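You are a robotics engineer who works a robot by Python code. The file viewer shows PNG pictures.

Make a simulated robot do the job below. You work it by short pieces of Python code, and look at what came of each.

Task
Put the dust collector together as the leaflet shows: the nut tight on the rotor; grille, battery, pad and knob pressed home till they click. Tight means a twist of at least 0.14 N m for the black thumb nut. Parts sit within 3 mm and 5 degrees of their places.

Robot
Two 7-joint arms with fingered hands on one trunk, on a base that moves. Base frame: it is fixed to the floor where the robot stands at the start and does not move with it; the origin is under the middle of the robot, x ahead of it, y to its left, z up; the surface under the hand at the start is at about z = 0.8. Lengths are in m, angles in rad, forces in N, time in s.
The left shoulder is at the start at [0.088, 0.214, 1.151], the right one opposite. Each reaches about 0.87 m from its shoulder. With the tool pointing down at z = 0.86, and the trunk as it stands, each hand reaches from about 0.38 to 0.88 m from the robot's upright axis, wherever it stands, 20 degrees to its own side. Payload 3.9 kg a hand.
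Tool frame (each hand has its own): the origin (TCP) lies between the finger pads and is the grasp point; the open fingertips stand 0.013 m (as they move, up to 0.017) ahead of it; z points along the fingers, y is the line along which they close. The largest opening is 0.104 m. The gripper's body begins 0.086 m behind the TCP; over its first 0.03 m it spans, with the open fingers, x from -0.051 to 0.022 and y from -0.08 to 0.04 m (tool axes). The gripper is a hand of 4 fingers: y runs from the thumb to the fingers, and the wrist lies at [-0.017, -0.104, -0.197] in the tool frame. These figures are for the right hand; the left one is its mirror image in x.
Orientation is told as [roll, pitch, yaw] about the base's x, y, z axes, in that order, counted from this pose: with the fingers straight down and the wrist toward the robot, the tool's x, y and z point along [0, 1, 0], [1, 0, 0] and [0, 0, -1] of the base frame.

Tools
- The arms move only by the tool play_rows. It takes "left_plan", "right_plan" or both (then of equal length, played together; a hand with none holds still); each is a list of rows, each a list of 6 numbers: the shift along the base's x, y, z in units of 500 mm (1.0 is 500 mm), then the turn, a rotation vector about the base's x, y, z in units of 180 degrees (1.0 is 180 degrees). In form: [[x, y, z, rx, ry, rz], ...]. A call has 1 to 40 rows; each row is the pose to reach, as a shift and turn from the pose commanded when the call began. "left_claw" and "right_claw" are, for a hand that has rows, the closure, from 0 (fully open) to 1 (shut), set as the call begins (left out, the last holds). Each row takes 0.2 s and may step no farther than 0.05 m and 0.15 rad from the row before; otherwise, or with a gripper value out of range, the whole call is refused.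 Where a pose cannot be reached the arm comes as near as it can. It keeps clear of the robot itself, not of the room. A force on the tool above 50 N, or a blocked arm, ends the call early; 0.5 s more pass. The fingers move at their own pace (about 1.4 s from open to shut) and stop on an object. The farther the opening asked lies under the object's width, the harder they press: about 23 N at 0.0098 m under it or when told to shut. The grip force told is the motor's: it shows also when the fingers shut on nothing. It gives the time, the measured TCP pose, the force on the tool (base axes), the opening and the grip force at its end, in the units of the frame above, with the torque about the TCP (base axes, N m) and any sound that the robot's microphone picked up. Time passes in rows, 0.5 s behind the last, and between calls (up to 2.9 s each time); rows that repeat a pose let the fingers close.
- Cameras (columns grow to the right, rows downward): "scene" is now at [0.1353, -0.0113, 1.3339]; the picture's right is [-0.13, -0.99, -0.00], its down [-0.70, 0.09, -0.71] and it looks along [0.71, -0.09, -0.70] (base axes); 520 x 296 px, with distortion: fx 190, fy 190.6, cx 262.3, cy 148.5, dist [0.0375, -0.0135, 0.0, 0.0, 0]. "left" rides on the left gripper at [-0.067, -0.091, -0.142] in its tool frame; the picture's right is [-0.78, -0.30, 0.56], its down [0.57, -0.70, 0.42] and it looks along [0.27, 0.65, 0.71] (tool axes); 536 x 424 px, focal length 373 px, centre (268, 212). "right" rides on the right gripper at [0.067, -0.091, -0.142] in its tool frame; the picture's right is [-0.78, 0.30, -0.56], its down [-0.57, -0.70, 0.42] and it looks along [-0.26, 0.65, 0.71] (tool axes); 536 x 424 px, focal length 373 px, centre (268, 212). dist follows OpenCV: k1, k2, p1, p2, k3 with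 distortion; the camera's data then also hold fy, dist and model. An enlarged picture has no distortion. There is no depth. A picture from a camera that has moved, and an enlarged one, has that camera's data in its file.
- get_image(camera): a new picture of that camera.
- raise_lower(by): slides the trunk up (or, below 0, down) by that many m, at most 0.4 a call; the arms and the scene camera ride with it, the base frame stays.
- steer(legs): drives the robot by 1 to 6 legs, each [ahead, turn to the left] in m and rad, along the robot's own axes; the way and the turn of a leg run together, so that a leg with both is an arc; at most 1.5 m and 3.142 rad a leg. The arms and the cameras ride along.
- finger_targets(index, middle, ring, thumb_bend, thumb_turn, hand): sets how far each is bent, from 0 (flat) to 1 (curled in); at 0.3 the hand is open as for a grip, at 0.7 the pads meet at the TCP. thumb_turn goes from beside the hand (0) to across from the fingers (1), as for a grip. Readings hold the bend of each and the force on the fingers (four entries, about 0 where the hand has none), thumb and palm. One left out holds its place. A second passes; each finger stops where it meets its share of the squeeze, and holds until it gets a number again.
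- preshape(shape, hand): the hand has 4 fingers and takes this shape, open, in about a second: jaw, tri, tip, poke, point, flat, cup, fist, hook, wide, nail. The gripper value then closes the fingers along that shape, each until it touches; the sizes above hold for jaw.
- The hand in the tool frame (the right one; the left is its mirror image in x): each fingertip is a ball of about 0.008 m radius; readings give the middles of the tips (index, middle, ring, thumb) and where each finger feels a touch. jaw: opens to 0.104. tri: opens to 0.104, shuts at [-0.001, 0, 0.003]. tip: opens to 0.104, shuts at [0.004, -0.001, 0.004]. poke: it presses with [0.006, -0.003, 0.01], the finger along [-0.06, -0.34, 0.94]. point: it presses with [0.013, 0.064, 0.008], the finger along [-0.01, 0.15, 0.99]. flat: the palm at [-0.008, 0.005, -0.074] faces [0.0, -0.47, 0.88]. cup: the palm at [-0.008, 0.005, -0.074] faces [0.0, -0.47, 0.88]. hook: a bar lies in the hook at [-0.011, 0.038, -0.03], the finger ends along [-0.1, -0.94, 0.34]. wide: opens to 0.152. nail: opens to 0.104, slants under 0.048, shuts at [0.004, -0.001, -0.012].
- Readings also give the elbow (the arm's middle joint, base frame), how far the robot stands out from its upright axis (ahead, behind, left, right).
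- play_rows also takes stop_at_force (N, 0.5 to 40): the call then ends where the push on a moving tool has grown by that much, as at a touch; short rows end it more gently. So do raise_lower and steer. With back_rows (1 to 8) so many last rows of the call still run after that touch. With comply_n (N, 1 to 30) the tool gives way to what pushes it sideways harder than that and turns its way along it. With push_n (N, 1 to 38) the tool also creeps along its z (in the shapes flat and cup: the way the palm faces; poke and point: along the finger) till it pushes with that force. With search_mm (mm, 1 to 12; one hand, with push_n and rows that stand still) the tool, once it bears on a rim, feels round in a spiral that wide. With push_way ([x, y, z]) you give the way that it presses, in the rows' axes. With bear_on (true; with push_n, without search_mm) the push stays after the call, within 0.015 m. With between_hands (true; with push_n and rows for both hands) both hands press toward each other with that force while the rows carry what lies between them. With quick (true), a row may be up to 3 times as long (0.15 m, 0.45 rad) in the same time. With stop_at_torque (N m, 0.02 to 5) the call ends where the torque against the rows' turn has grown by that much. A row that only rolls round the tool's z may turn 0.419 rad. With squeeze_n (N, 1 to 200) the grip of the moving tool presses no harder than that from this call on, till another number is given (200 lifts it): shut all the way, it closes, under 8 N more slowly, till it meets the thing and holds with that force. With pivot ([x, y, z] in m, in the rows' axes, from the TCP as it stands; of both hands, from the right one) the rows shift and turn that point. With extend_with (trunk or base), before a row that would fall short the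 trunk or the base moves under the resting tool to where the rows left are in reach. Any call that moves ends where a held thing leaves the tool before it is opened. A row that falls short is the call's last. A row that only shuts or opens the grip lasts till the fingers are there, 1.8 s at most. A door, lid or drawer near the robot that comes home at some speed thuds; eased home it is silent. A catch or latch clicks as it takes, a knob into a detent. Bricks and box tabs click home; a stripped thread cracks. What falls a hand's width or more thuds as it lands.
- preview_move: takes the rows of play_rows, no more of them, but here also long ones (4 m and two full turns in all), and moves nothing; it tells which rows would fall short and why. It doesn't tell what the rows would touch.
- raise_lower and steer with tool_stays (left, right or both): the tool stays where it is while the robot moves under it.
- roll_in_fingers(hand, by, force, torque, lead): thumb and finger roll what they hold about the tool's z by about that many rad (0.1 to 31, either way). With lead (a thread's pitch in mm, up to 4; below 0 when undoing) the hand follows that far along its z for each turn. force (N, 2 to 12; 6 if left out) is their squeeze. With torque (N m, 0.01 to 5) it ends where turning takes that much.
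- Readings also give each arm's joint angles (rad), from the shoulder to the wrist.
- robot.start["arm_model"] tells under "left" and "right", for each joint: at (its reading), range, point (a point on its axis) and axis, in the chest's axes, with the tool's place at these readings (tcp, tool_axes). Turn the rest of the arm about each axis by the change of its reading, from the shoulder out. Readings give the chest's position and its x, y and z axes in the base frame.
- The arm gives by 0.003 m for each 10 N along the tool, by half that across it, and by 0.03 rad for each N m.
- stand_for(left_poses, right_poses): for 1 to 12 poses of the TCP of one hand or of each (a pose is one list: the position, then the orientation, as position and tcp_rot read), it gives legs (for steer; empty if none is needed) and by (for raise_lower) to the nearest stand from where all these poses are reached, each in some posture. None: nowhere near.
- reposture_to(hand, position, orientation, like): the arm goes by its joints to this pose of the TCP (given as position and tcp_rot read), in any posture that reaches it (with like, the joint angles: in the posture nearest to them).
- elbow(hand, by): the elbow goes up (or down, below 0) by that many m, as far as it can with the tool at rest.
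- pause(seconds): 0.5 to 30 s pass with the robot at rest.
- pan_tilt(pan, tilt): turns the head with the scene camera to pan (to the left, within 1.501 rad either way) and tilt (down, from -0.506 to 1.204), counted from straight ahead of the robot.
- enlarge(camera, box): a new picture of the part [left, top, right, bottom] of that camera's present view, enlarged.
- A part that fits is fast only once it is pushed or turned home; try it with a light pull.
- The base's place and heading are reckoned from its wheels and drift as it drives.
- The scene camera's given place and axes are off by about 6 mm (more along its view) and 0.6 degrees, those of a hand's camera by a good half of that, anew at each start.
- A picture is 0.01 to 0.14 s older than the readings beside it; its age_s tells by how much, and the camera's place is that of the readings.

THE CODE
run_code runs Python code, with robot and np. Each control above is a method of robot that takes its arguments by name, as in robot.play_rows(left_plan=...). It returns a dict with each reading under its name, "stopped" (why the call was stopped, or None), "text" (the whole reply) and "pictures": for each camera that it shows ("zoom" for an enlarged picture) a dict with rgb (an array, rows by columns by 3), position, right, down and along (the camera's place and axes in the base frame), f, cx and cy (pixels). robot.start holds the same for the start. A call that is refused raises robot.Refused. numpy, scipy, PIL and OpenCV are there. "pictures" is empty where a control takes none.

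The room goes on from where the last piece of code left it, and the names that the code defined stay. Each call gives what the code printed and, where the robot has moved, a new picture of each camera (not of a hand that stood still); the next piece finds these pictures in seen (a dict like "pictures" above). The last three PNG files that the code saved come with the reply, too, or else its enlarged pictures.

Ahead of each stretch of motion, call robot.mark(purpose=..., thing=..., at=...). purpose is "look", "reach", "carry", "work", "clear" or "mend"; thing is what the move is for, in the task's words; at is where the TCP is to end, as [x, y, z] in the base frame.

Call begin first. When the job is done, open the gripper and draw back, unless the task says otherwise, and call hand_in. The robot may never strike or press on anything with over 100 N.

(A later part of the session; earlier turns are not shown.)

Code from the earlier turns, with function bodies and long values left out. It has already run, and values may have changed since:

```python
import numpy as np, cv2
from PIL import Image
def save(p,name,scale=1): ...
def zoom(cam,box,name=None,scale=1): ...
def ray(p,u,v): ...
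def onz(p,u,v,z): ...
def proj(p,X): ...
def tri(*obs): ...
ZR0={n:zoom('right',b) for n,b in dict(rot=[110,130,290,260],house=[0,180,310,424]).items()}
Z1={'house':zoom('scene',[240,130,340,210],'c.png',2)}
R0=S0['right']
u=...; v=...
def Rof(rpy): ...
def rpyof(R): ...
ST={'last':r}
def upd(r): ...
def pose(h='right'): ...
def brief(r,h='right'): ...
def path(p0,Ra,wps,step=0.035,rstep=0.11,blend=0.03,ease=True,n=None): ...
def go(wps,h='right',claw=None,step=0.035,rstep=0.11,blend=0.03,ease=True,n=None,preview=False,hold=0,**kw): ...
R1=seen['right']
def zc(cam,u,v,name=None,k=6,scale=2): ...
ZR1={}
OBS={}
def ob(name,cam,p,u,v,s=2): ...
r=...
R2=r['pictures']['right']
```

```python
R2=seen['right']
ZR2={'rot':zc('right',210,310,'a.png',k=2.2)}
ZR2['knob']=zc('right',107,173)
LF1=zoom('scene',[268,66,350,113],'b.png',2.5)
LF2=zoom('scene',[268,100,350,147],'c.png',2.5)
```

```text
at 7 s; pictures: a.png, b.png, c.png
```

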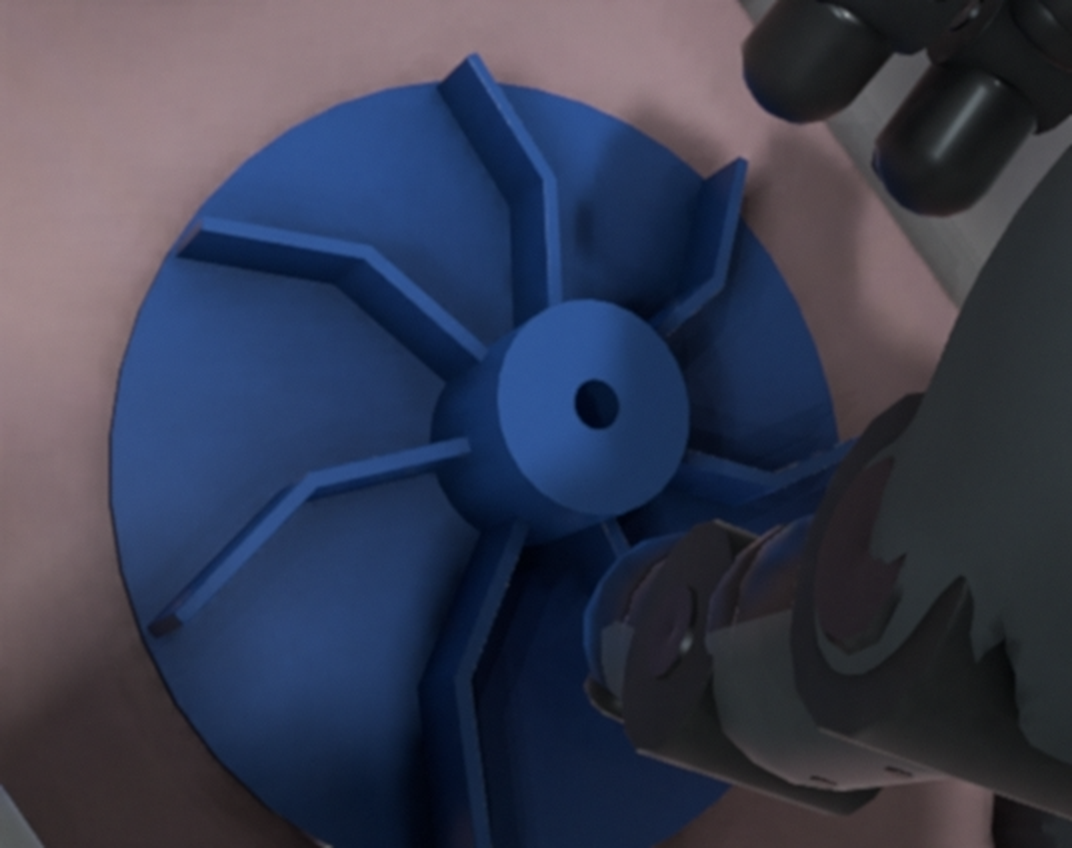

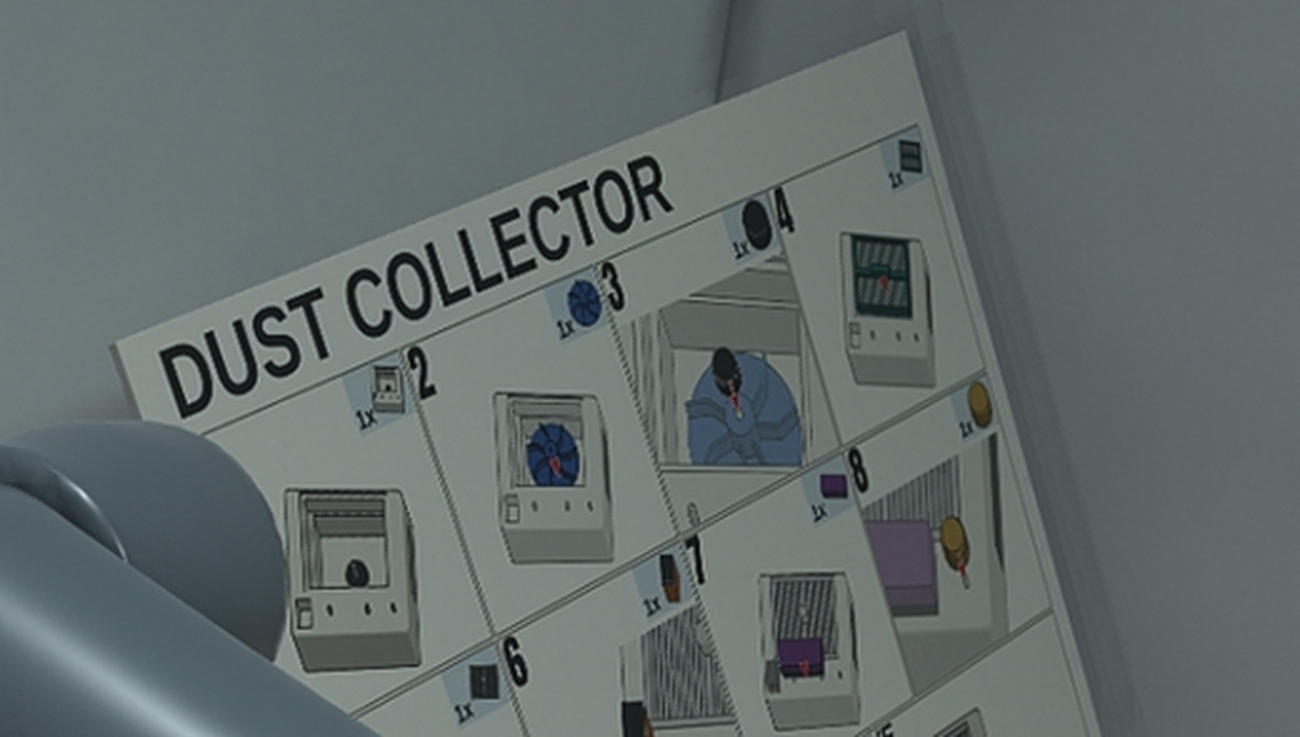

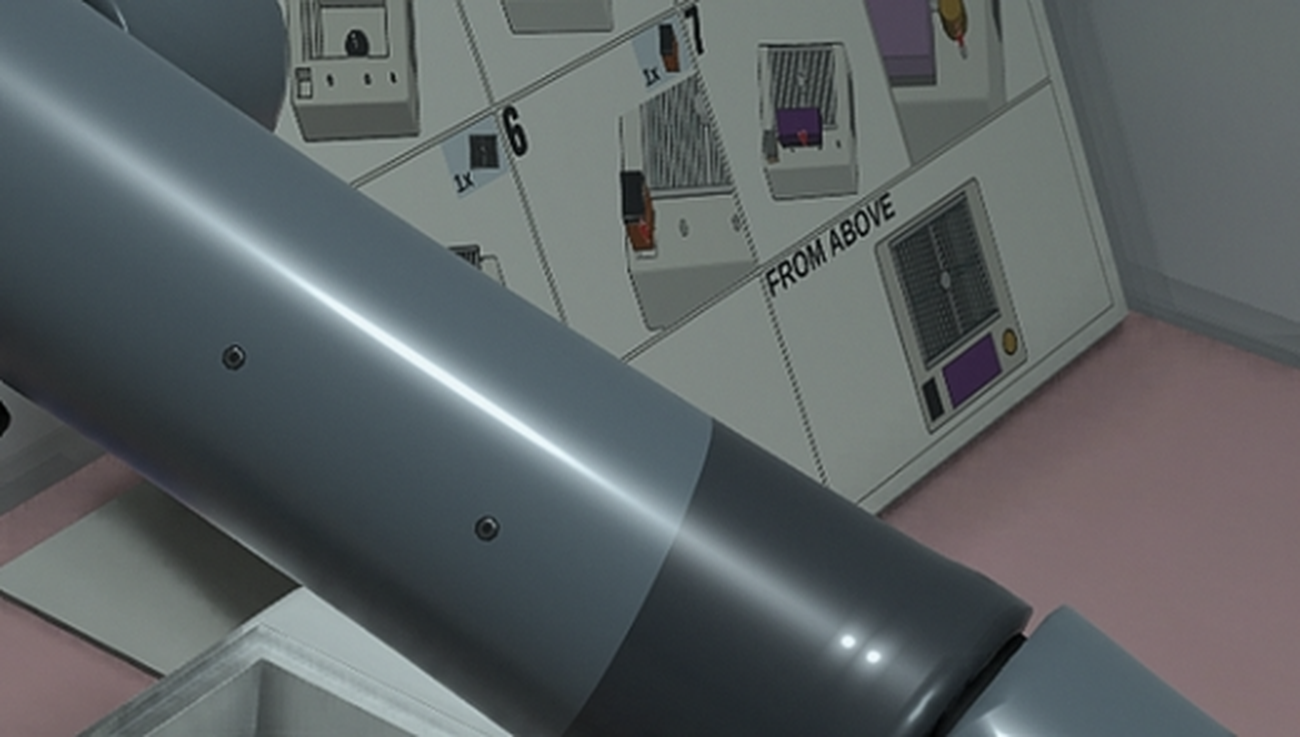

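```python
for n,a in [('hub',(597,404)),('A',(204,222)),('B',(474,56)),('C',(743,160))]: ob(n,'right',ZR2['rot'],*a)
for n,o in OBS.items(): print(n,tri(*[x[1:] for x in o if x[0]=='right']))
p,R=pose()
print(R.T@(R2['position']-p),R.T@R2['right'],R.T@R2['down'],R.T@R2['along'])
tips=np.array(ST['last']['right_fingertips']);print(tips)
ZR2['tips']=zc('right',288,235,k=6)
def draw(pic,pts,name,s=2,rad=None,lines=None,col=(255,0,0),gain=1.0):
    im=cv2.resize(np.clip(pic['rgb']*float(gain),0,255).astype(np.uint8),None,fx=s,fy=s,interpolation=cv2.INTER_CUBIC)
    for i,X in enumerate(pts):
        u,v=proj(pic,X)*s
        cv2.drawMarker(im,(int(round(u)),int(round(v))),col,cv2.MARKER_CROSS,10,1)
        if rad: cv2.circle(im,(int(round(u)),int(round(v))),int(rad*pic['f']*s/((np.array(X)-pic['position'])@pic['along'])),col,1)
    for L in (lines or []):
        uv=proj(pic,np.array(L))*s
        cv2.polylines(im,[np.round(uv*16).astype(np.int32)],False,(0,255,0),1,cv2.LINE_AA,4)
    Image.fromarray(im).save(name)
draw(ZR2['tips'],[p+R@t for t in tips],'a.png',rad=0.008,gain=1.8)
print([proj(ZR2['tips'],p+R@t)*2 for t in tips])
draw(R2,[p+R@t for t in tips],'b.png',rad=0.008,gain=1.5)
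```

```text
hub (array([ 0.62492833, -0.42933436,  0.83309137]), [0.0011, 0.0006, 0.001])
A (array([ 0.59672155, -0.3841164 ,  0.82398346]), [0.0006, 0.0006, 0.0004])
B (array([ 0.6417433 , -0.37992589,  0.82524936]), [0.0011, 0.0007, 0.0006])
C (array([ 0.674636  , -0.41251759,  0.82397628]), [0.0013, 0.0005, 0.0012])
D (array([ 0.67253277, -0.45899857,  0.82070967]), [0.0009, 0.0009])
E (array([ 0.63013897, -0.48266482,  0.82363536]), [0.0008, 0.0008])
shaft (array([ 0.46273332, -0.49627544,  0.85914958]), [0.0002, 0.0002])
[ 0.067837   -0.08934195 -0.14244296] [-0.77471157  0.29921634 -0.55707448] [-0.57484018 -0.70031182  0.4231259 ] [-0.26353119  0.64808848  0.7145891 ]
[[ 0.0101  0.033   0.0042]
 [-0.011   0.0322  0.0043]
 [-0.0298 -0.0077 -0.0538]
 [-0.0001 -0.0337  0.0027]]
[array([289.88971201, 363.1389572 ]), array([638.98035881, 634.54379667]), array([1883.94408248, 1290.84549834]), array([ -28.34498482, 1882.88190765])]
at 7 s; pictures: a.png, b.png
```

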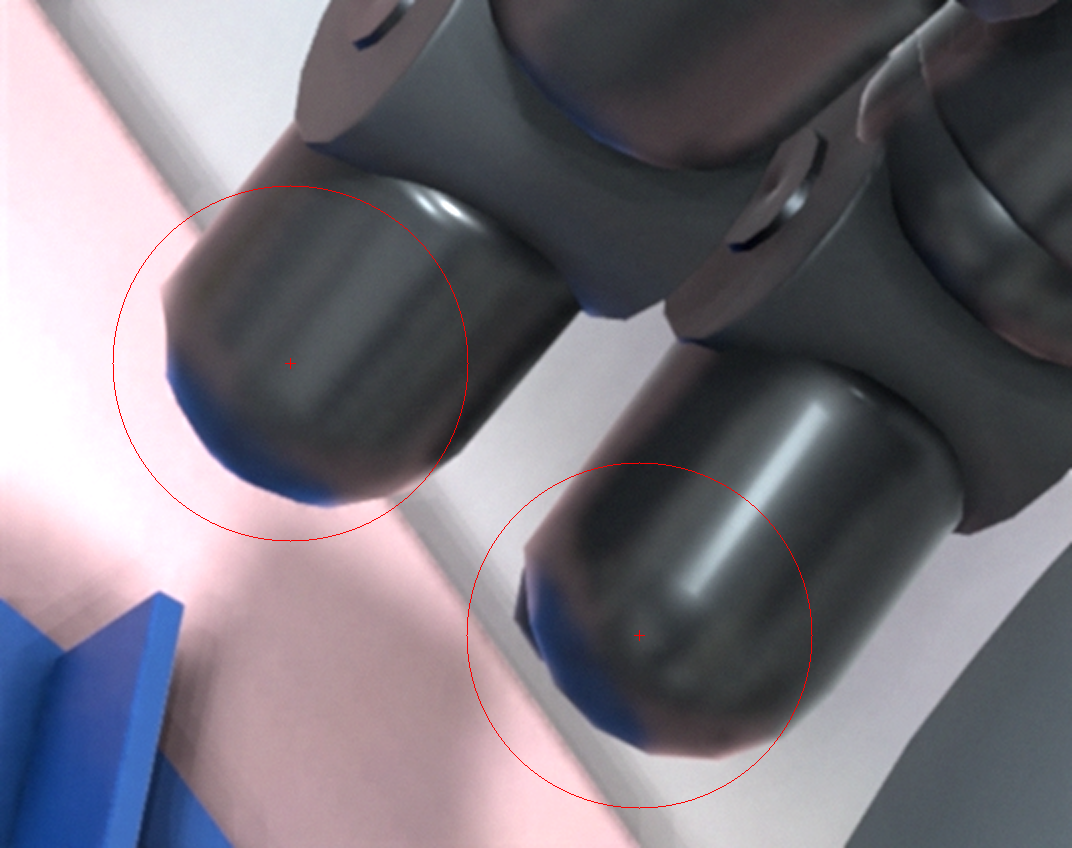

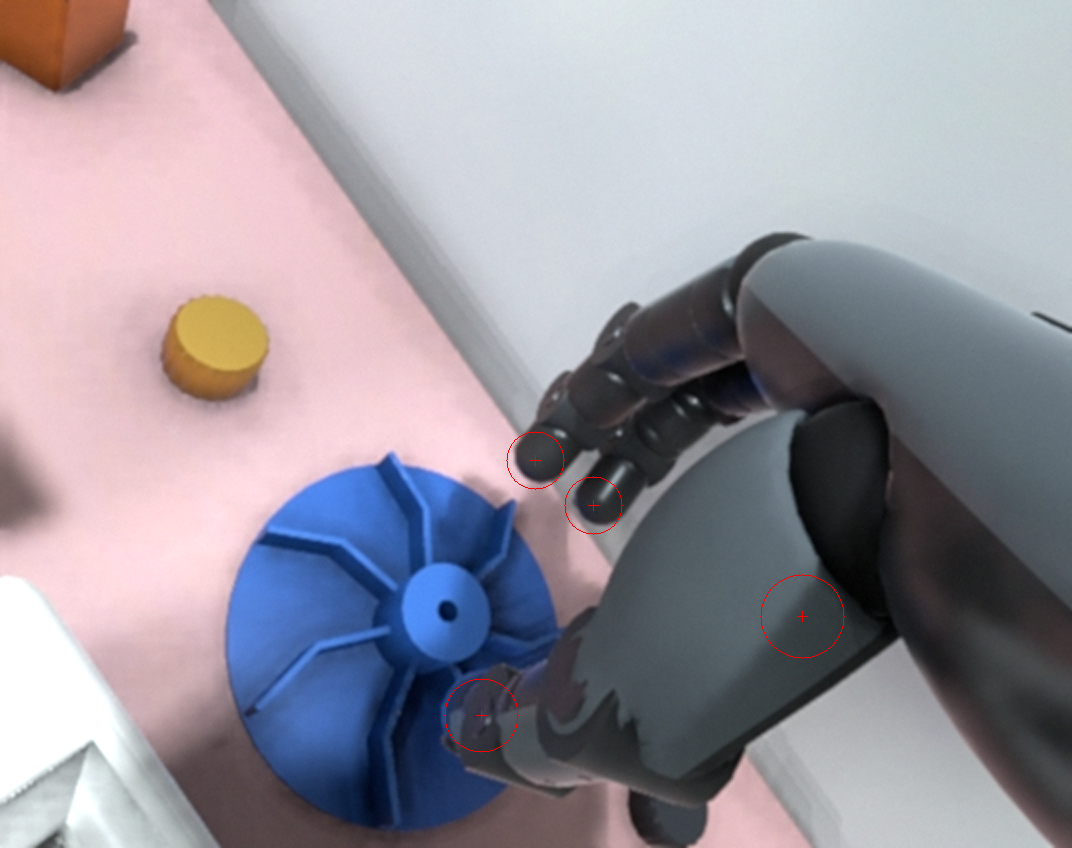

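```python
Z=ZR2['rot'];hub=onz(Z,597/2,404/2,0.833);print(hub)
for n,pts in dict(A=[(482,355),(368,252),(204,222)],B=[(555,300),(550,182),(474,56)],C=[(657,328),(720,283),(743,160)],D=[(688,457),(775,480)],F=[(520,525),(464,682)],G=[(467,445),(305,482),(178,618)]).items():
    o=[]
    for u,v in pts:
        d=onz(Z,u/2,v/2,0.824)-hub;o.append((round(np.hypot(d[0],d[1])*1000,1),round(np.degrees(np.arctan2(d[1],d[0])),1)))
    print(n,o)
circ=lambda c,rad,n=60:np.array([[c[0]+rad*np.cos(a),c[1]+rad*np.sin(a),c[2]] for a in np.linspace(0,2*np.pi,n)])
h=hub
draw(Z,[h],'a.png',lines=[circ(h,0.013),circ(h-[0,0,0.009],0.013),circ(h-[0,0,0.020],0.013),circ(h-[0,0,0.020],0.052)],gain=1.5)
```

```text
[ 0.62441705 -0.4284628   0.833     ]
A [(np.float64(14.1), np.float64(112.1)), (np.float64(33.9), np.float64(109.9)), (np.float64(52.7), np.float64(122.0))]
B [(np.float64(16.2), np.float64(59.6)), (np.float64(33.2), np.float64(58.4)), (np.float64(52.1), np.float64(70.3))]
C [(np.float64(20.1), np.float64(8.9)), (np.float64(33.3), np.float64(5.7)), (np.float64(51.8), np.float64(18.8))]
D [(np.float64(18.9), np.float64(-45.9)), (np.float64(33.1), np.float64(-45.3))]
F [(np.float64(14.9), np.float64(-150.2)), (np.float64(34.3), np.float64(-148.0))]
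G [(np.float64(14.2), np.float64(161.3)), (np.float64(35.3), np.float64(160.8)), (np.float64(53.2), np.float64(172.8))]
at 7 s; pictures: a.png
```

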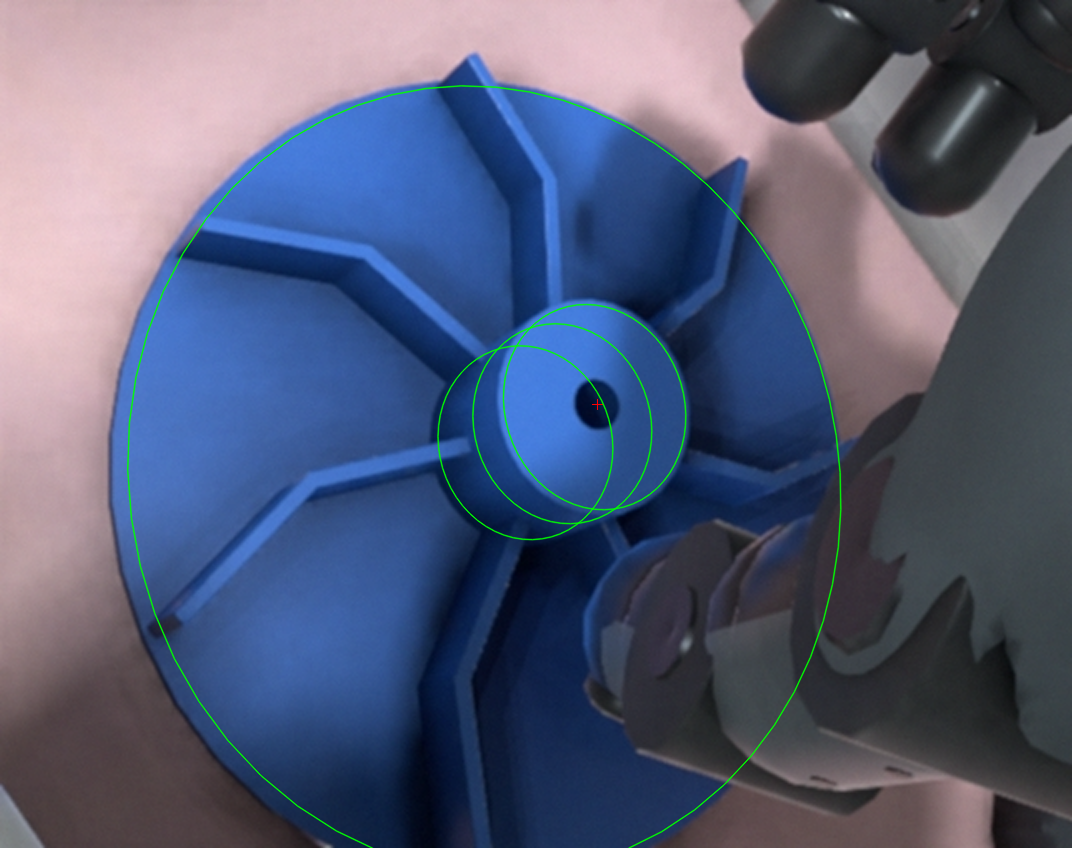

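```python
ZL=zoom('scene',[265,75,345,150])
a=onz(ZL,800/2,352/2,0.81);b=onz(ZL,530/2,555/2,0.81);print(a,b, onz(ZL,217/2,488/2,0.81),onz(ZL,312/2,442/2,0.81))
o,d=ray(ZL,283/2,102/2)
for t in [0.8,0.85,0.9,0.95]: print(o+t*d)
o,d2=ray(ZL,428/2,515/2);print(onz(ZL,428/2,515/2,0.83))
print(go([([0.6246,-0.429,0.852],[0,0,1.01]),([0.6246,-0.429,0.832],[0,0,1.01])],preview=True))
```

```text
[ 0.52835005 -1.06289179  0.81      ] [ 0.51026611 -0.71244239  0.81      ] [ 0.69043632 -0.62499299  0.81      ] [ 0.68702161 -0.70984387  0.81      ]
[ 0.63372885 -0.61162113  1.07769377]
[ 0.6660119  -0.64593495  1.06094963]
[ 0.69829496 -0.68024877  1.04420549]
[ 0.73057801 -0.71456259  1.02746135]
[ 0.56188476 -0.67644562  0.83      ]
every row is in reach
right fingertips at the last pose, as now bent (base frame): [[0.634, -0.395, 0.827], [0.652, -0.406, 0.827], [0.647, -0.45, 0.885], [0.607, -0.457, 0.828]]
at 7 s; pictures: scene, 048_zoom.png
```

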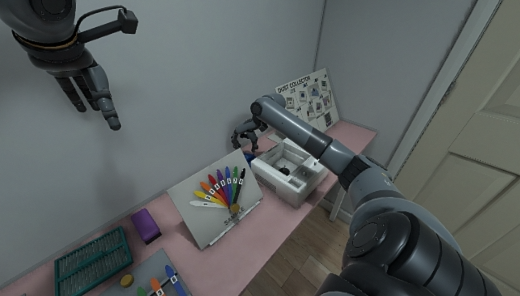

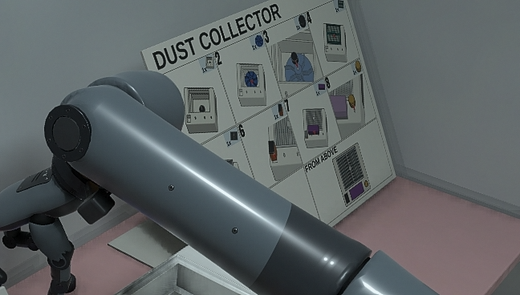

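```python
r=go([([0.6246,-0.429,0.850],[0,0,1.01]),([0.6246,-0.429,0.833],[0,0,1.01])],claw=0.58,blend=0.01,step=0.02,stop_at_force=4)
print(r['right_fingertips'])
ZR3={'rot':zc('right',268,290,'a.png',k=2.2)}
```

```text
t 9.5 stopped: None
  position [0.6243, -0.4273, 0.8319]; tcp_rot [0.001, -0.004, 1.009]; ft_force [1.2, 0.2, 0.1]; moment [0.01, 0.01, -0.02]; finger_gap 0.0433; gripper_force 0.1; finger forces [0.0, 0.1, 0.1, 0.0, 0.1, 0.1]; joint angles [0.625, 0.951, -0.209, 1.157, 1.52, -1.426, -1.035]; elbow [0.2425, -0.4347, 1.0147]
  | right joints allow a turn about the tool's z of: [3.491, -0.524]
  | chest position: [0.0007, 0.0007, 1.1226]
[[0.0092, 0.0291, 0.0036], [-0.0117, 0.0288, 0.0037], [-0.0298, -0.0077, -0.0538], [-0.0004, -0.0296, 0.0036]]
at 10 s; pictures: scene, right, a.png
```

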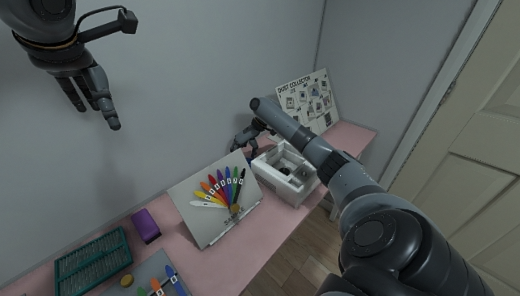

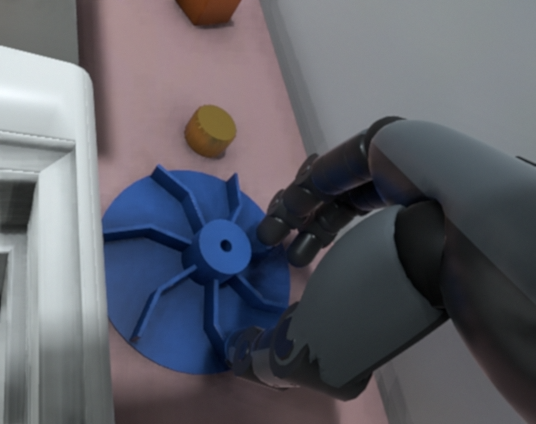

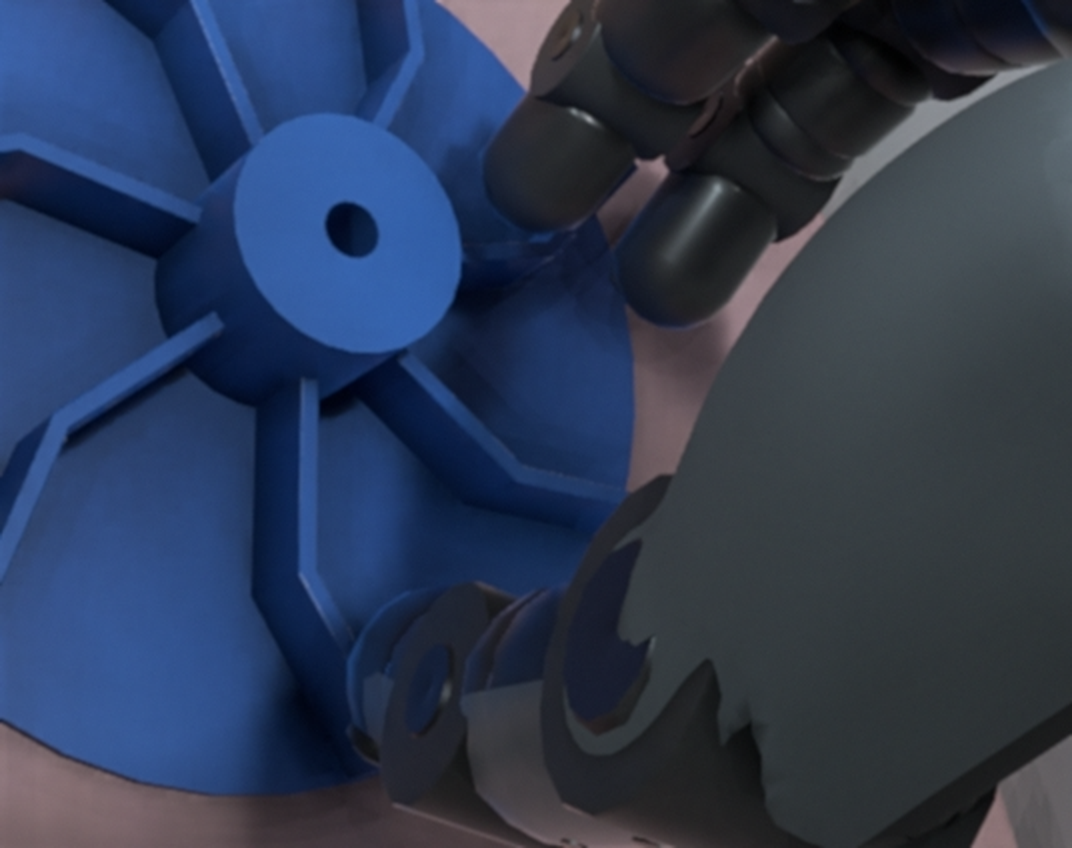

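```python
R3=seen['right']
print(onz(ZR3['rot'],352/2,229/2,0.833))
print('knob',onz(R2,110,166,0.825),onz(R3,215,121,0.825),onz(R1,187,160,0.825),tri((R2,110,166),(R3,215,121),(R1,187,160)))
p,R=pose()
print(R.T@(R3['position']-p),R.T@R3['right'],R.T@R3['down'],R.T@R3['along'])
print({a:b for a,b in R3.items() if a!='rgb'});print({a:b for a,b in ZR3['rot'].items() if a!='rgb'})
Z=ZR3['rot'];hub3=onz(Z,352/2,229/2,0.833)
for n,pts in dict(a=[(255,140)],b=[(417,48),(380,125)],c=[(198,215),(18,142)],d=[(217,320),(57,425)],e=[(309,380),(307,572)],f=[(403,355),(517,468)]).items():
    o=[]
    for u,v in pts:
        d=onz(Z,u/2,v/2,0.824)-hub3;o.append((round(float(np.hypot(d[0],d[1]))*1000,1),round(float(np.degrees(np.arctan2(d[1],d[0]))),1)))
    print(n,o)
print(r['text'])
```

```text
[ 0.60401832 -0.40892046  0.833     ]
knob [ 0.61299088 -0.32646502  0.825     ] [ 0.61198116 -0.32830967  0.825     ] [ 0.61026624 -0.32753754  0.825     ] (array([ 0.61410007, -0.32531058,  0.82139883]), [0.0007, 0.0003, 0.001])
[ 0.06652535 -0.09014079 -0.14109524] [-0.77558176  0.29592528 -0.55749662] [-0.57267862 -0.70152327  0.42422485] [-0.265594    0.64822405  0.71353336]
{'position': array([ 0.5198, -0.4687,  0.9727]), 'right': array([ 0.8133, -0.1649,  0.5579]), 'down': array([ 0.1115, -0.8971, -0.4276]), 'along': array([ 0.571 ,  0.4099, -0.7112]), 'f': 373.0, 'cx': 268.0, 'cy': 212.0, 'age_s': 0.034}
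{'position': array([ 0.5198, -0.4687,  0.9727]), 'right': array([ 0.8133, -0.1649,  0.5579]), 'down': array([ 0.1115, -0.8971, -0.4276]), 'along': array([ 0.571 ,  0.4099, -0.7112]), 'f': 819.4, 'cx': 268.0, 'cy': 40.7, 'age_s': 0.034}
a [(14.7, 111.7)]
b [(33.4, 57.9), (20.4, 57.5)]
c [(13.7, 161.9), (33.6, 161.3)]
d [(14.0, -148.5), (34.4, -148.2)]
e [(13.7, -98.7), (33.5, -98.0)]
f [(14.5, -47.3), (32.5, -46.0)]
time_s: 9.5
left_position: [0.5869, -0.0699, 1.1653]
left_tcp_rot: [-0.001, 0.0, 0.001]
left_ft_force: [0.2, 0.0, -0.3]
left_moment: [-0.01, 0.0, 0.04]
left_finger_gap: 0.1036
left_gripper_force: 0.1
left_shape: jaw
left_bend: [0.3, 0.3, 0.3, 0.3, 0.98]
left_finger forces: [0.0, 0.0, 0.0, 0.1, 0.0, 0.1]
left_fingertips: [[-0.0123, 0.059, 0.0031], [0.0112, 0.0598, 0.0041], [0.0348, 0.0607, -0.0001], [0.0001, -0.0593, 0.0011]]
left_joint angles: [2.037, 0.674, -1.356, 1.227, -1.634, 1.463, -2.135]
left_elbow: [0.335, 0.2497, 1.3016]
right_position: [0.6243, -0.4273, 0.8319]
right_tcp_rot: [0.001, -0.004, 1.009]
right_ft_force: [1.2, 0.2, 0.1]
right_moment: [0.01, 0.01, -0.02]
right_finger_gap: 0.0433
right_gripper_force: 0.1
right_shape: tri
right_bend: [0.53, 0.54, 0.95, 0.53, 1.0]
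right_finger forces: [0.0, 0.1, 0.1, 0.0, 0.1, 0.1]
right_fingertips: [[0.0092, 0.0291, 0.0036], [-0.0117, 0.0288, 0.0037], [-0.0298, -0.0077, -0.0538], [-0.0004, -0.0296, 0.0036]]
right_joint angles: [0.625, 0.951, -0.209, 1.157, 1.52, -1.426, -1.035]
right_elbow: [0.2425, -0.4347, 1.0147]
right joints allow a turn about the tool's z of: [3.491, -0.524]
trunk travel left (down, up): [-0.575, 0.365]
robot x, y, heading: [-0.0004, -0.0018, -0.002]
stands out: [0.684, 0.235, 0.319, 0.576]
chest position: [0.0007, 0.0007, 1.1226]
chest axes: [[1.0, 0.0, -0.0003], [0.0, 1.0, 0.0001], [0.0003, -0.0001, 1.0]]
head pan, tilt: [-0.749, 0.648]
at 10 s; pictures: none, as the robot has not moved
```

```python
print('corner in',tri((ZR0['house'],281,57),(R1,201,229),(R2,46,371),(R3,76,147)))
for u,v in [(94,100),(101,212),(113,420)]: print(onz(R3,u,v,0.895))
p=robot.get_image(camera='right')['pictures']['right']
print(np.abs(p['rgb'].astype(int)-R3['rgb']).mean())
ZR3['rot2']=zc('right',190,260,k=2.0)
h=hub3
draw(ZR3['rot2'],[h],'a.png',lines=[circ(h,0.0137),circ(h-[0,0,0.020],0.0137),circ(h-[0,0,0.021],0.053)],gain=1.5)
Z=zoom('scene',[240,130,340,210],'b.png',2)
```

```text
corner in (array([ 0.53120995, -0.41243368,  0.89316952]), [0.0, 0.0017, 0.0019, 0.0002])
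[ 0.53437353 -0.39900582  0.895     ]
[ 0.53652627 -0.42958824  0.895     ]
[ 0.53921447 -0.470136    0.895     ]
7.487962604430677
at 10 s; pictures: a.png, b.png
```

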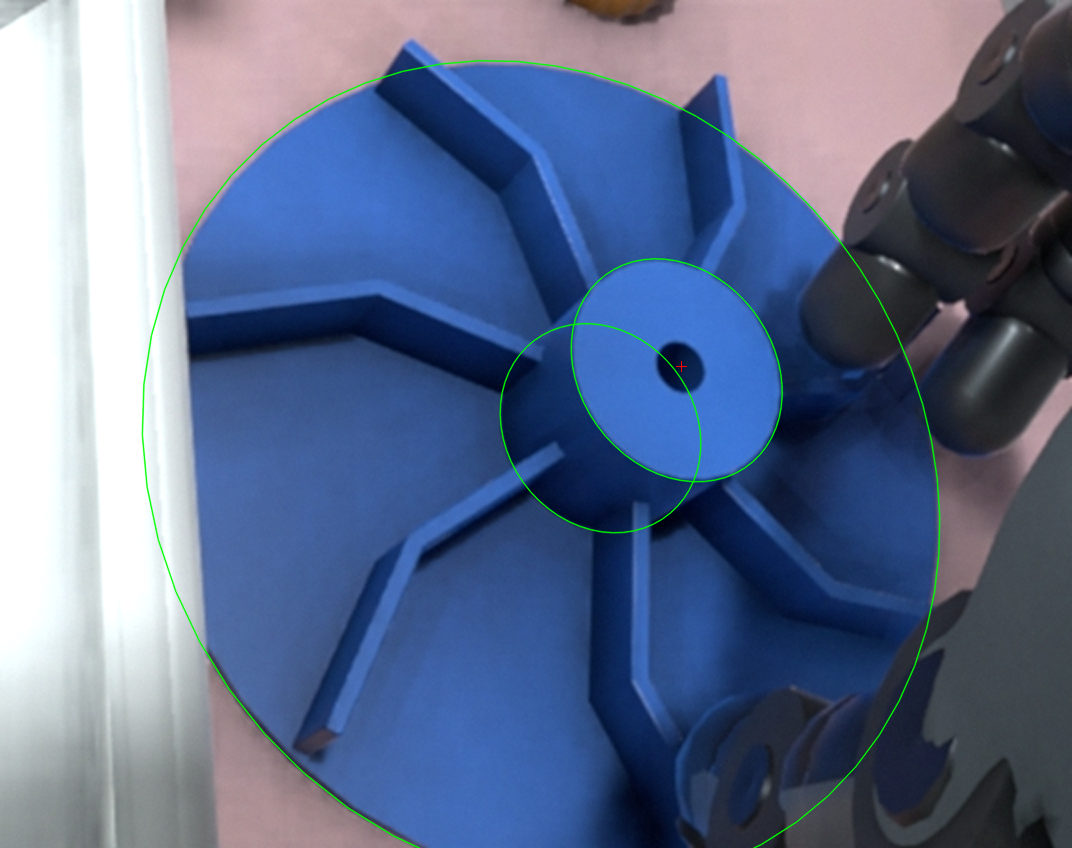

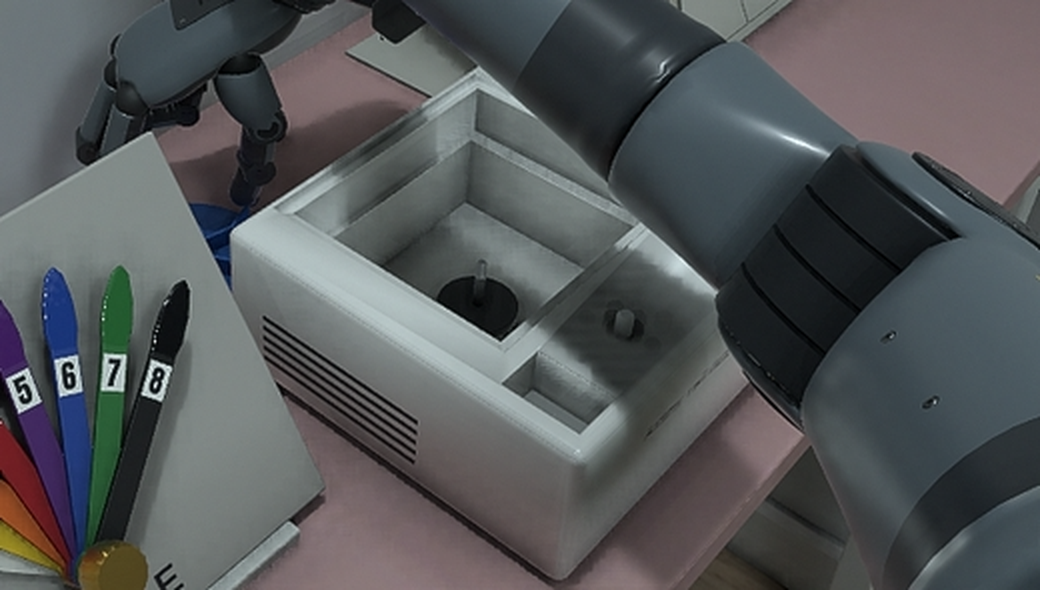

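```python
robot.mark(purpose="mend",thing="rotor",at=[0.604,-0.409,0.832])
p,R=pose();Y=[0,0,1.01]
t=np.array([0.6036,-0.4091,0.8318])
r=go([(p+[0,0,0.013],Y),(t+[0,0,0.013],Y),(t,Y)],blend=0.004,step=0.008,stop_at_force=4)
ZR4={'rot':zc('right',268,290,'a.png',k=2.2)}
```

```text
t 12.0 stopped: None
  position [0.6034, -0.4103, 0.8325]; tcp_rot [-0.001, 0.005, 1.009]; ft_force [0.3, -0.5, -1.0]; moment [0.03, 0.0, 0.0]; finger_gap 0.0433; gripper_force 0.1; finger forces [0.0, 0.0, 0.0, 0.1, 0.0, 0.0]; joint angles [0.51, 0.981, -0.175, 1.34, 1.522, -1.403, -0.942]; elbow [0.2163, -0.4452, 1.0008]
  | right joints allow a turn about the tool's z of: [2.618, -0.873]
  | chest position: [0.0006, 0.0007, 1.1226]
at 12 s; pictures: scene, right, a.png
```

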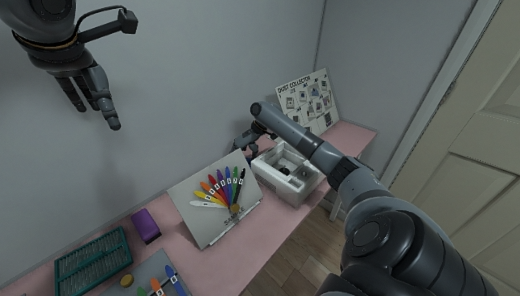

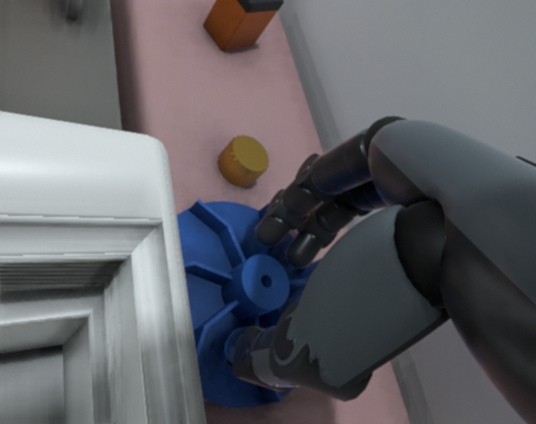

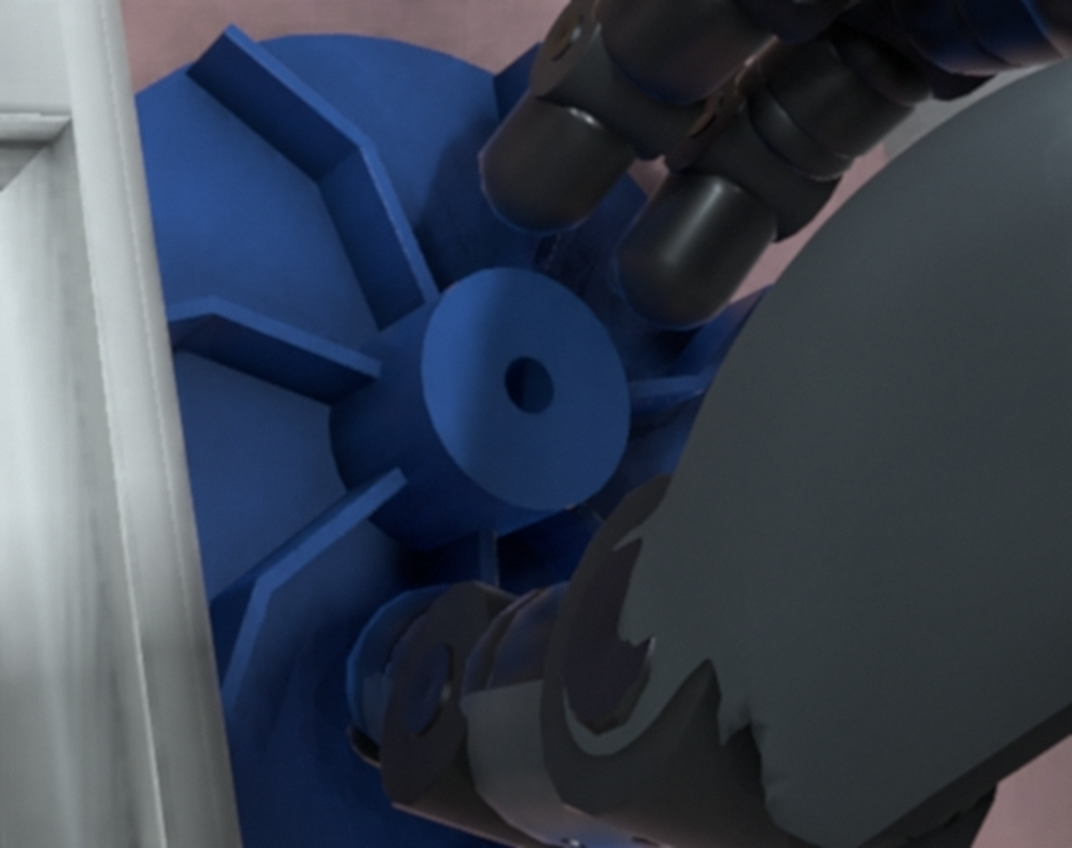

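```python
R4=seen['right'];p,R=pose()
h4=onz(ZR4['rot'],529/2,385/2,0.833);print(h4,R.T@(h4-p))
robot.mark(purpose="reach",thing="rotor",at=p.tolist())
r=upd(robot.play_rows(right_plan=[[0]*6],right_claw=1.0,squeeze_n=12));brief(r);print(r['right_fingertips'])
ZR5={'rot':zc('right',268,290,'a.png',k=2.2)}
```

```text
[ 0.60408402 -0.40904933  0.833     ] [ 8.68494770e-05  1.42030956e-03 -5.07194960e-04]
t 13.7 stopped: None
  position [0.6056, -0.4115, 0.8332]; tcp_rot [-0.003, 0.005, 1.009]; ft_force [1.1, -0.1, 2.0]; moment [-0.03, 0.03, -0.01]; finger_gap 0.0147; gripper_force 4.9; finger forces [0.7, 1.2, 0.0, 0.1, 2.3, 0.1]; joint angles [0.511, 0.983, -0.173, 1.342, 1.522, -1.403, -0.939]; elbow [0.2169, -0.4437, 1.0014]
  | right joints allow a turn about the tool's z of: [2.618, -0.873]
  | chest position: [0.0002, 0.001, 1.1227]
[[0.0078, 0.0121, 0.0038], [-0.011, 0.0148, 0.0039], [-0.0304, -0.0068, -0.0569], [0.0008, -0.0132, 0.002]]
at 14 s; pictures: scene, right, a.png
```

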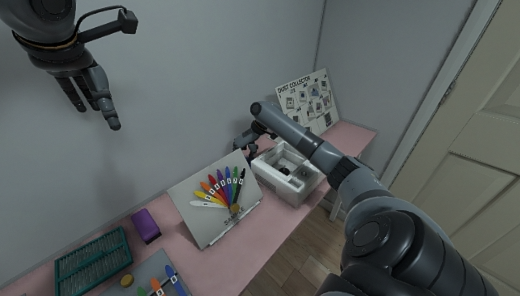

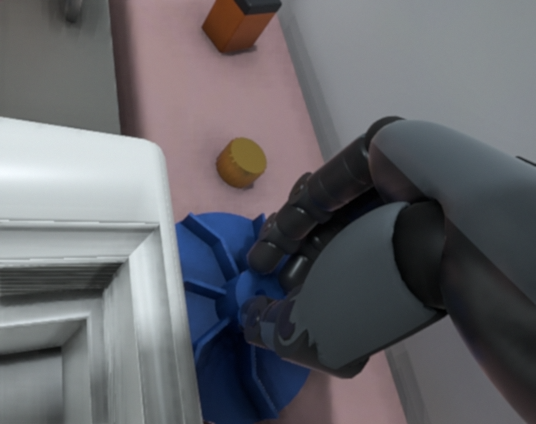

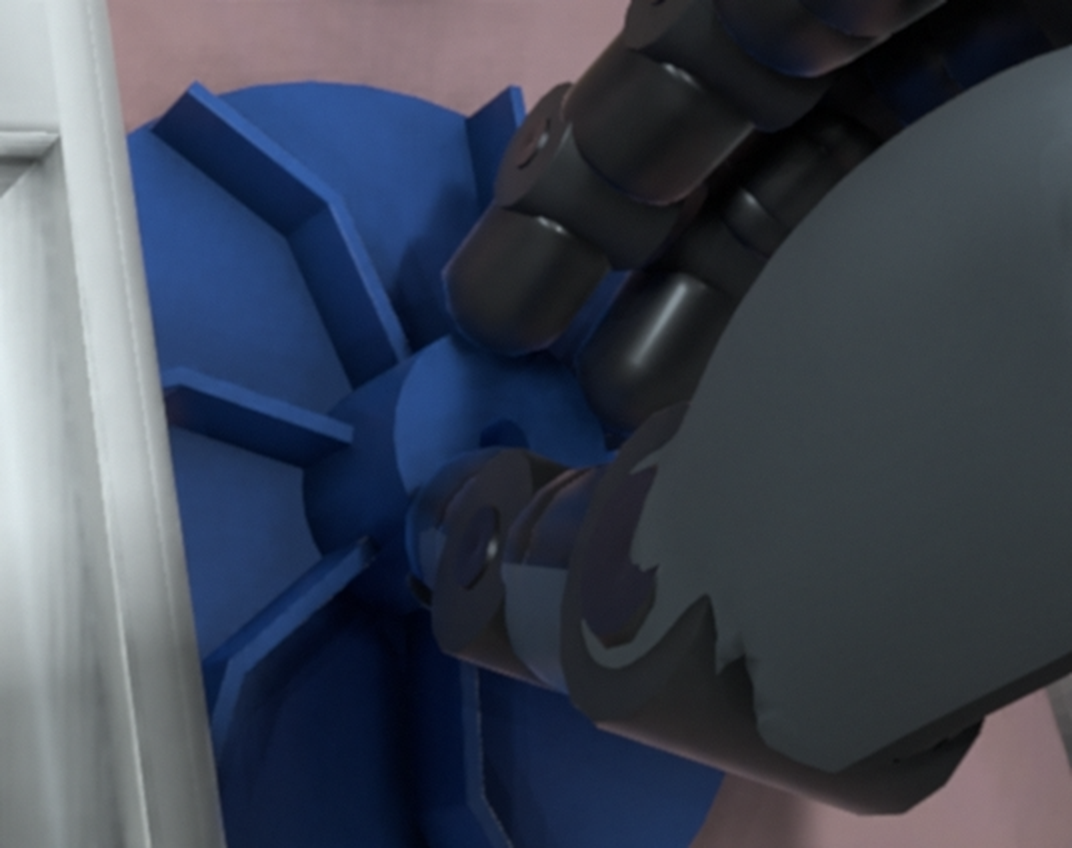

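```python
print(r['text'])
R5=seen['right']
p,R=pose()
draw(ZR5['rot'],[p+R@t for t in np.array(r['right_fingertips'])],'a.png',rad=0.008,gain=2)
p0=np.array(robot.start['right_position']);Ra=Rof(robot.start['right_tcp_rot'])
draw(R0,[p0+Ra@t for t in np.array(robot.start['right_fingertips'])],'b.png',rad=0.008,gain=1.5)
```

```text
time_s: 13.7
left_position: [0.5864, -0.0697, 1.1656]
left_tcp_rot: [-0.001, 0.0, 0.001]
left_ft_force: [-1.6, 0.1, 0.3]
left_mean force: [0.12, -0.01, -0.14]
left_moment: [0.0, 0.01, -0.01]
left_finger_gap: 0.1036
left_gripper_force: 0.1
left_shape: jaw
left_bend: [0.3, 0.3, 0.3, 0.3, 0.98]
left_finger forces: [0.0, 0.0, 0.0, 0.0, 0.0, 0.0]
left_fingertips: [[-0.0123, 0.059, 0.0031], [0.0112, 0.0598, 0.0041], [0.0348, 0.0607, -0.0001], [0.0001, -0.0593, 0.0011]]
left_joint angles: [2.037, 0.674, -1.356, 1.227, -1.634, 1.463, -2.135]
left_elbow: [0.335, 0.2497, 1.3016]
right_position: [0.6056, -0.4115, 0.8332]
right_tcp_rot: [-0.003, 0.005, 1.009]
right_ft_force: [1.1, -0.1, 2.0]
right_mean force: [0.03, 0.07, 0.77]
right_moment: [-0.03, 0.03, -0.01]
right_finger_gap: 0.0147
right_gripper_force: 4.9
right_shape: tri
right_bend: [0.67, 0.65, 0.97, 0.63, 1.0]
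right_finger forces: [0.7, 1.2, 0.0, 0.1, 2.3, 0.1]
right_fingertips: [[0.0078, 0.0121, 0.0038], [-0.011, 0.0148, 0.0039], [-0.0304, -0.0068, -0.0569], [0.0008, -0.0132, 0.002]]
right_touch: [[0.0067, 0.0099, 0.0095], [-0.008, 0.0108, 0.0118], -, [0.0011, -0.0145, 0.0108]]
right_joint angles: [0.511, 0.983, -0.173, 1.342, 1.522, -1.403, -0.939]
right_elbow: [0.2169, -0.4437, 1.0014]
right joints allow a turn about the tool's z of: [2.618, -0.873]
trunk travel left (down, up): [-0.575, 0.365]
robot x, y, heading: [-0.0004, -0.0018, -0.002]
stands out: [0.664, 0.235, 0.319, 0.554]
chest position: [0.0002, 0.001, 1.1227]
chest axes: [[1.0, 0.0, 0.0002], [0.0, 1.0, -0.0001], [-0.0002, 0.0001, 1.0]]
head pan, tilt: [-0.749, 0.648]
at 14 s; pictures: a.png, b.png
```

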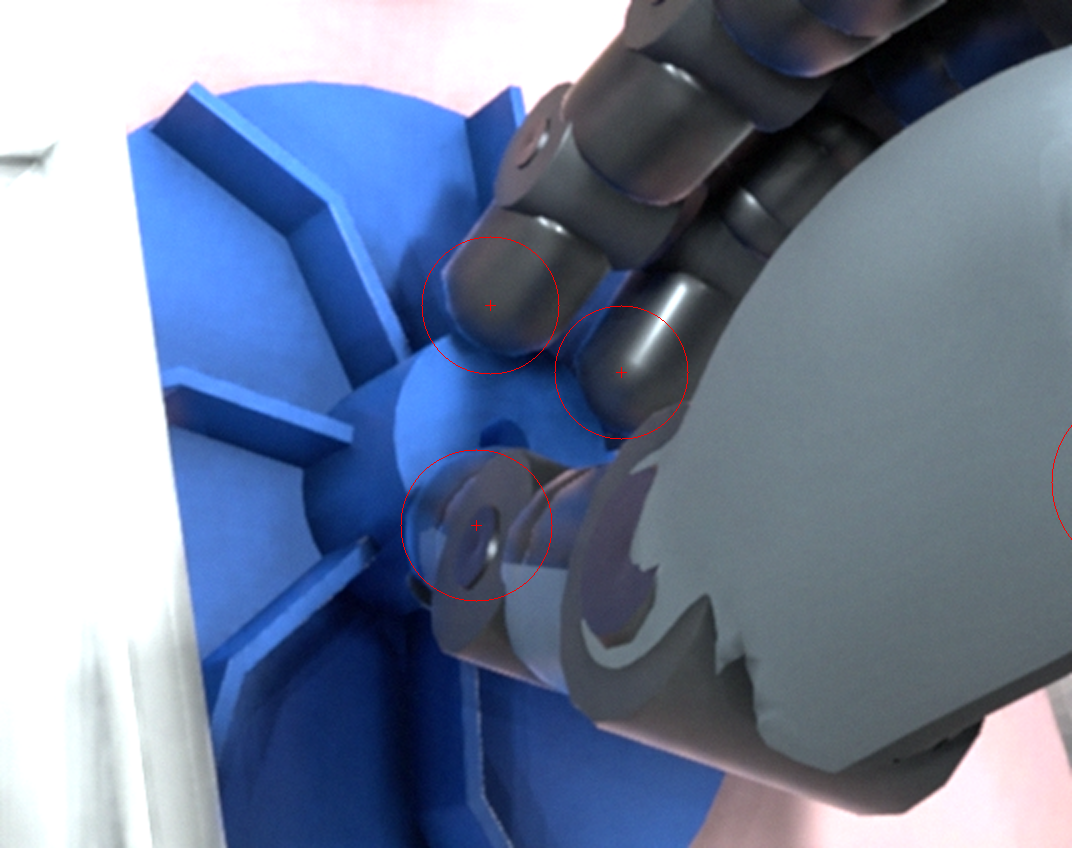

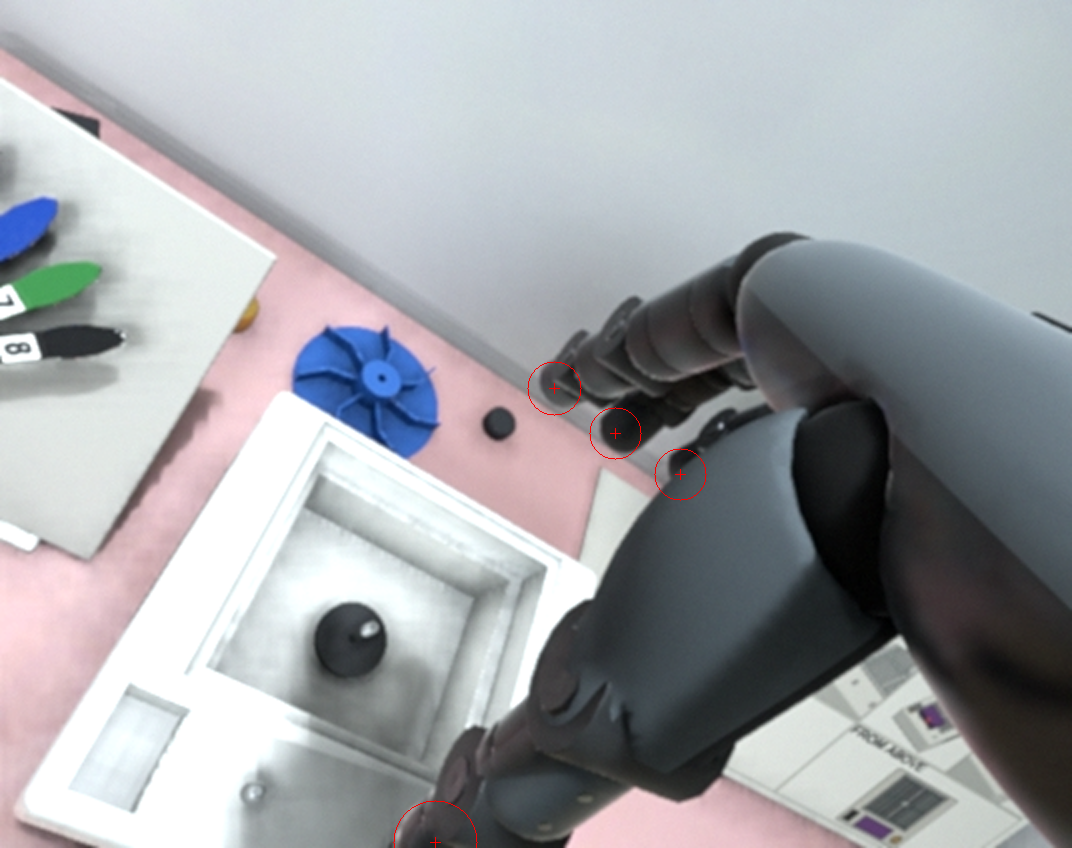

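```python
p,R=pose()
pc=R5['position']-R@np.array([0.0668,-0.0901,-0.1425]);print(p,pc)
h5=onz(ZR5['rot'],503/2,446/2,0.8222);print(h5,R.T@(h5-pc))
robot.mark(purpose="mend",thing="rotor",at=[0.605,-0.412,0.822])
d=(R@np.array([-0.0008,-0.0012,0]))
rows=[[0]*6]*2+[[d[0]/.5*k,d[1]/.5*k,-0.0105/.5*k,0,0,0] for k in (0.33,0.66,1)]
r=upd(robot.play_rows(right_plan=rows,right_claw=0.6,stop_at_force=4));brief(r)
ZR6={'rot':zc('right',268,290,'a.png',k=2.2)}
```

```text
[ 0.6056 -0.4115  0.8332] [ 0.60431166 -0.41106392  0.83445232]
[ 0.60920686 -0.41162931  0.8222    ] [-0.00440725  0.00219046  0.0122548 ]
t 15.7 stopped: stopped in row 4 (right hand): the force on the tool changed by as much as was asked; the commanded pose now lies on the row's line, as far along as the tool got
  position [0.6046, -0.4111, 0.8345]; tcp_rot [-0.002, 0.007, 1.01]; ft_force [-0.4, -0.5, 2.4]; moment [-0.08, 0.07, -0.02]; finger_gap 0.0429; gripper_force 0.0; finger forces [0.0, 0.0, 0.0, 0.1, 2.7, 0.0]; joint angles [0.513, 0.983, -0.175, 1.344, 1.52, -1.408, -0.935]; elbow [0.2169, -0.4437, 1.0014]
  | right joints allow a turn about the tool's z of: [3.84, -0.873]
  | chest position: [-0.0003, 0.0007, 1.1217]
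  | stopped in row 4 (right hand): the force on the tool changed by as much as was asked; the commanded pose now lies on the row's line, as far along as the tool got
at 16 s; pictures: scene, right, a.png
```

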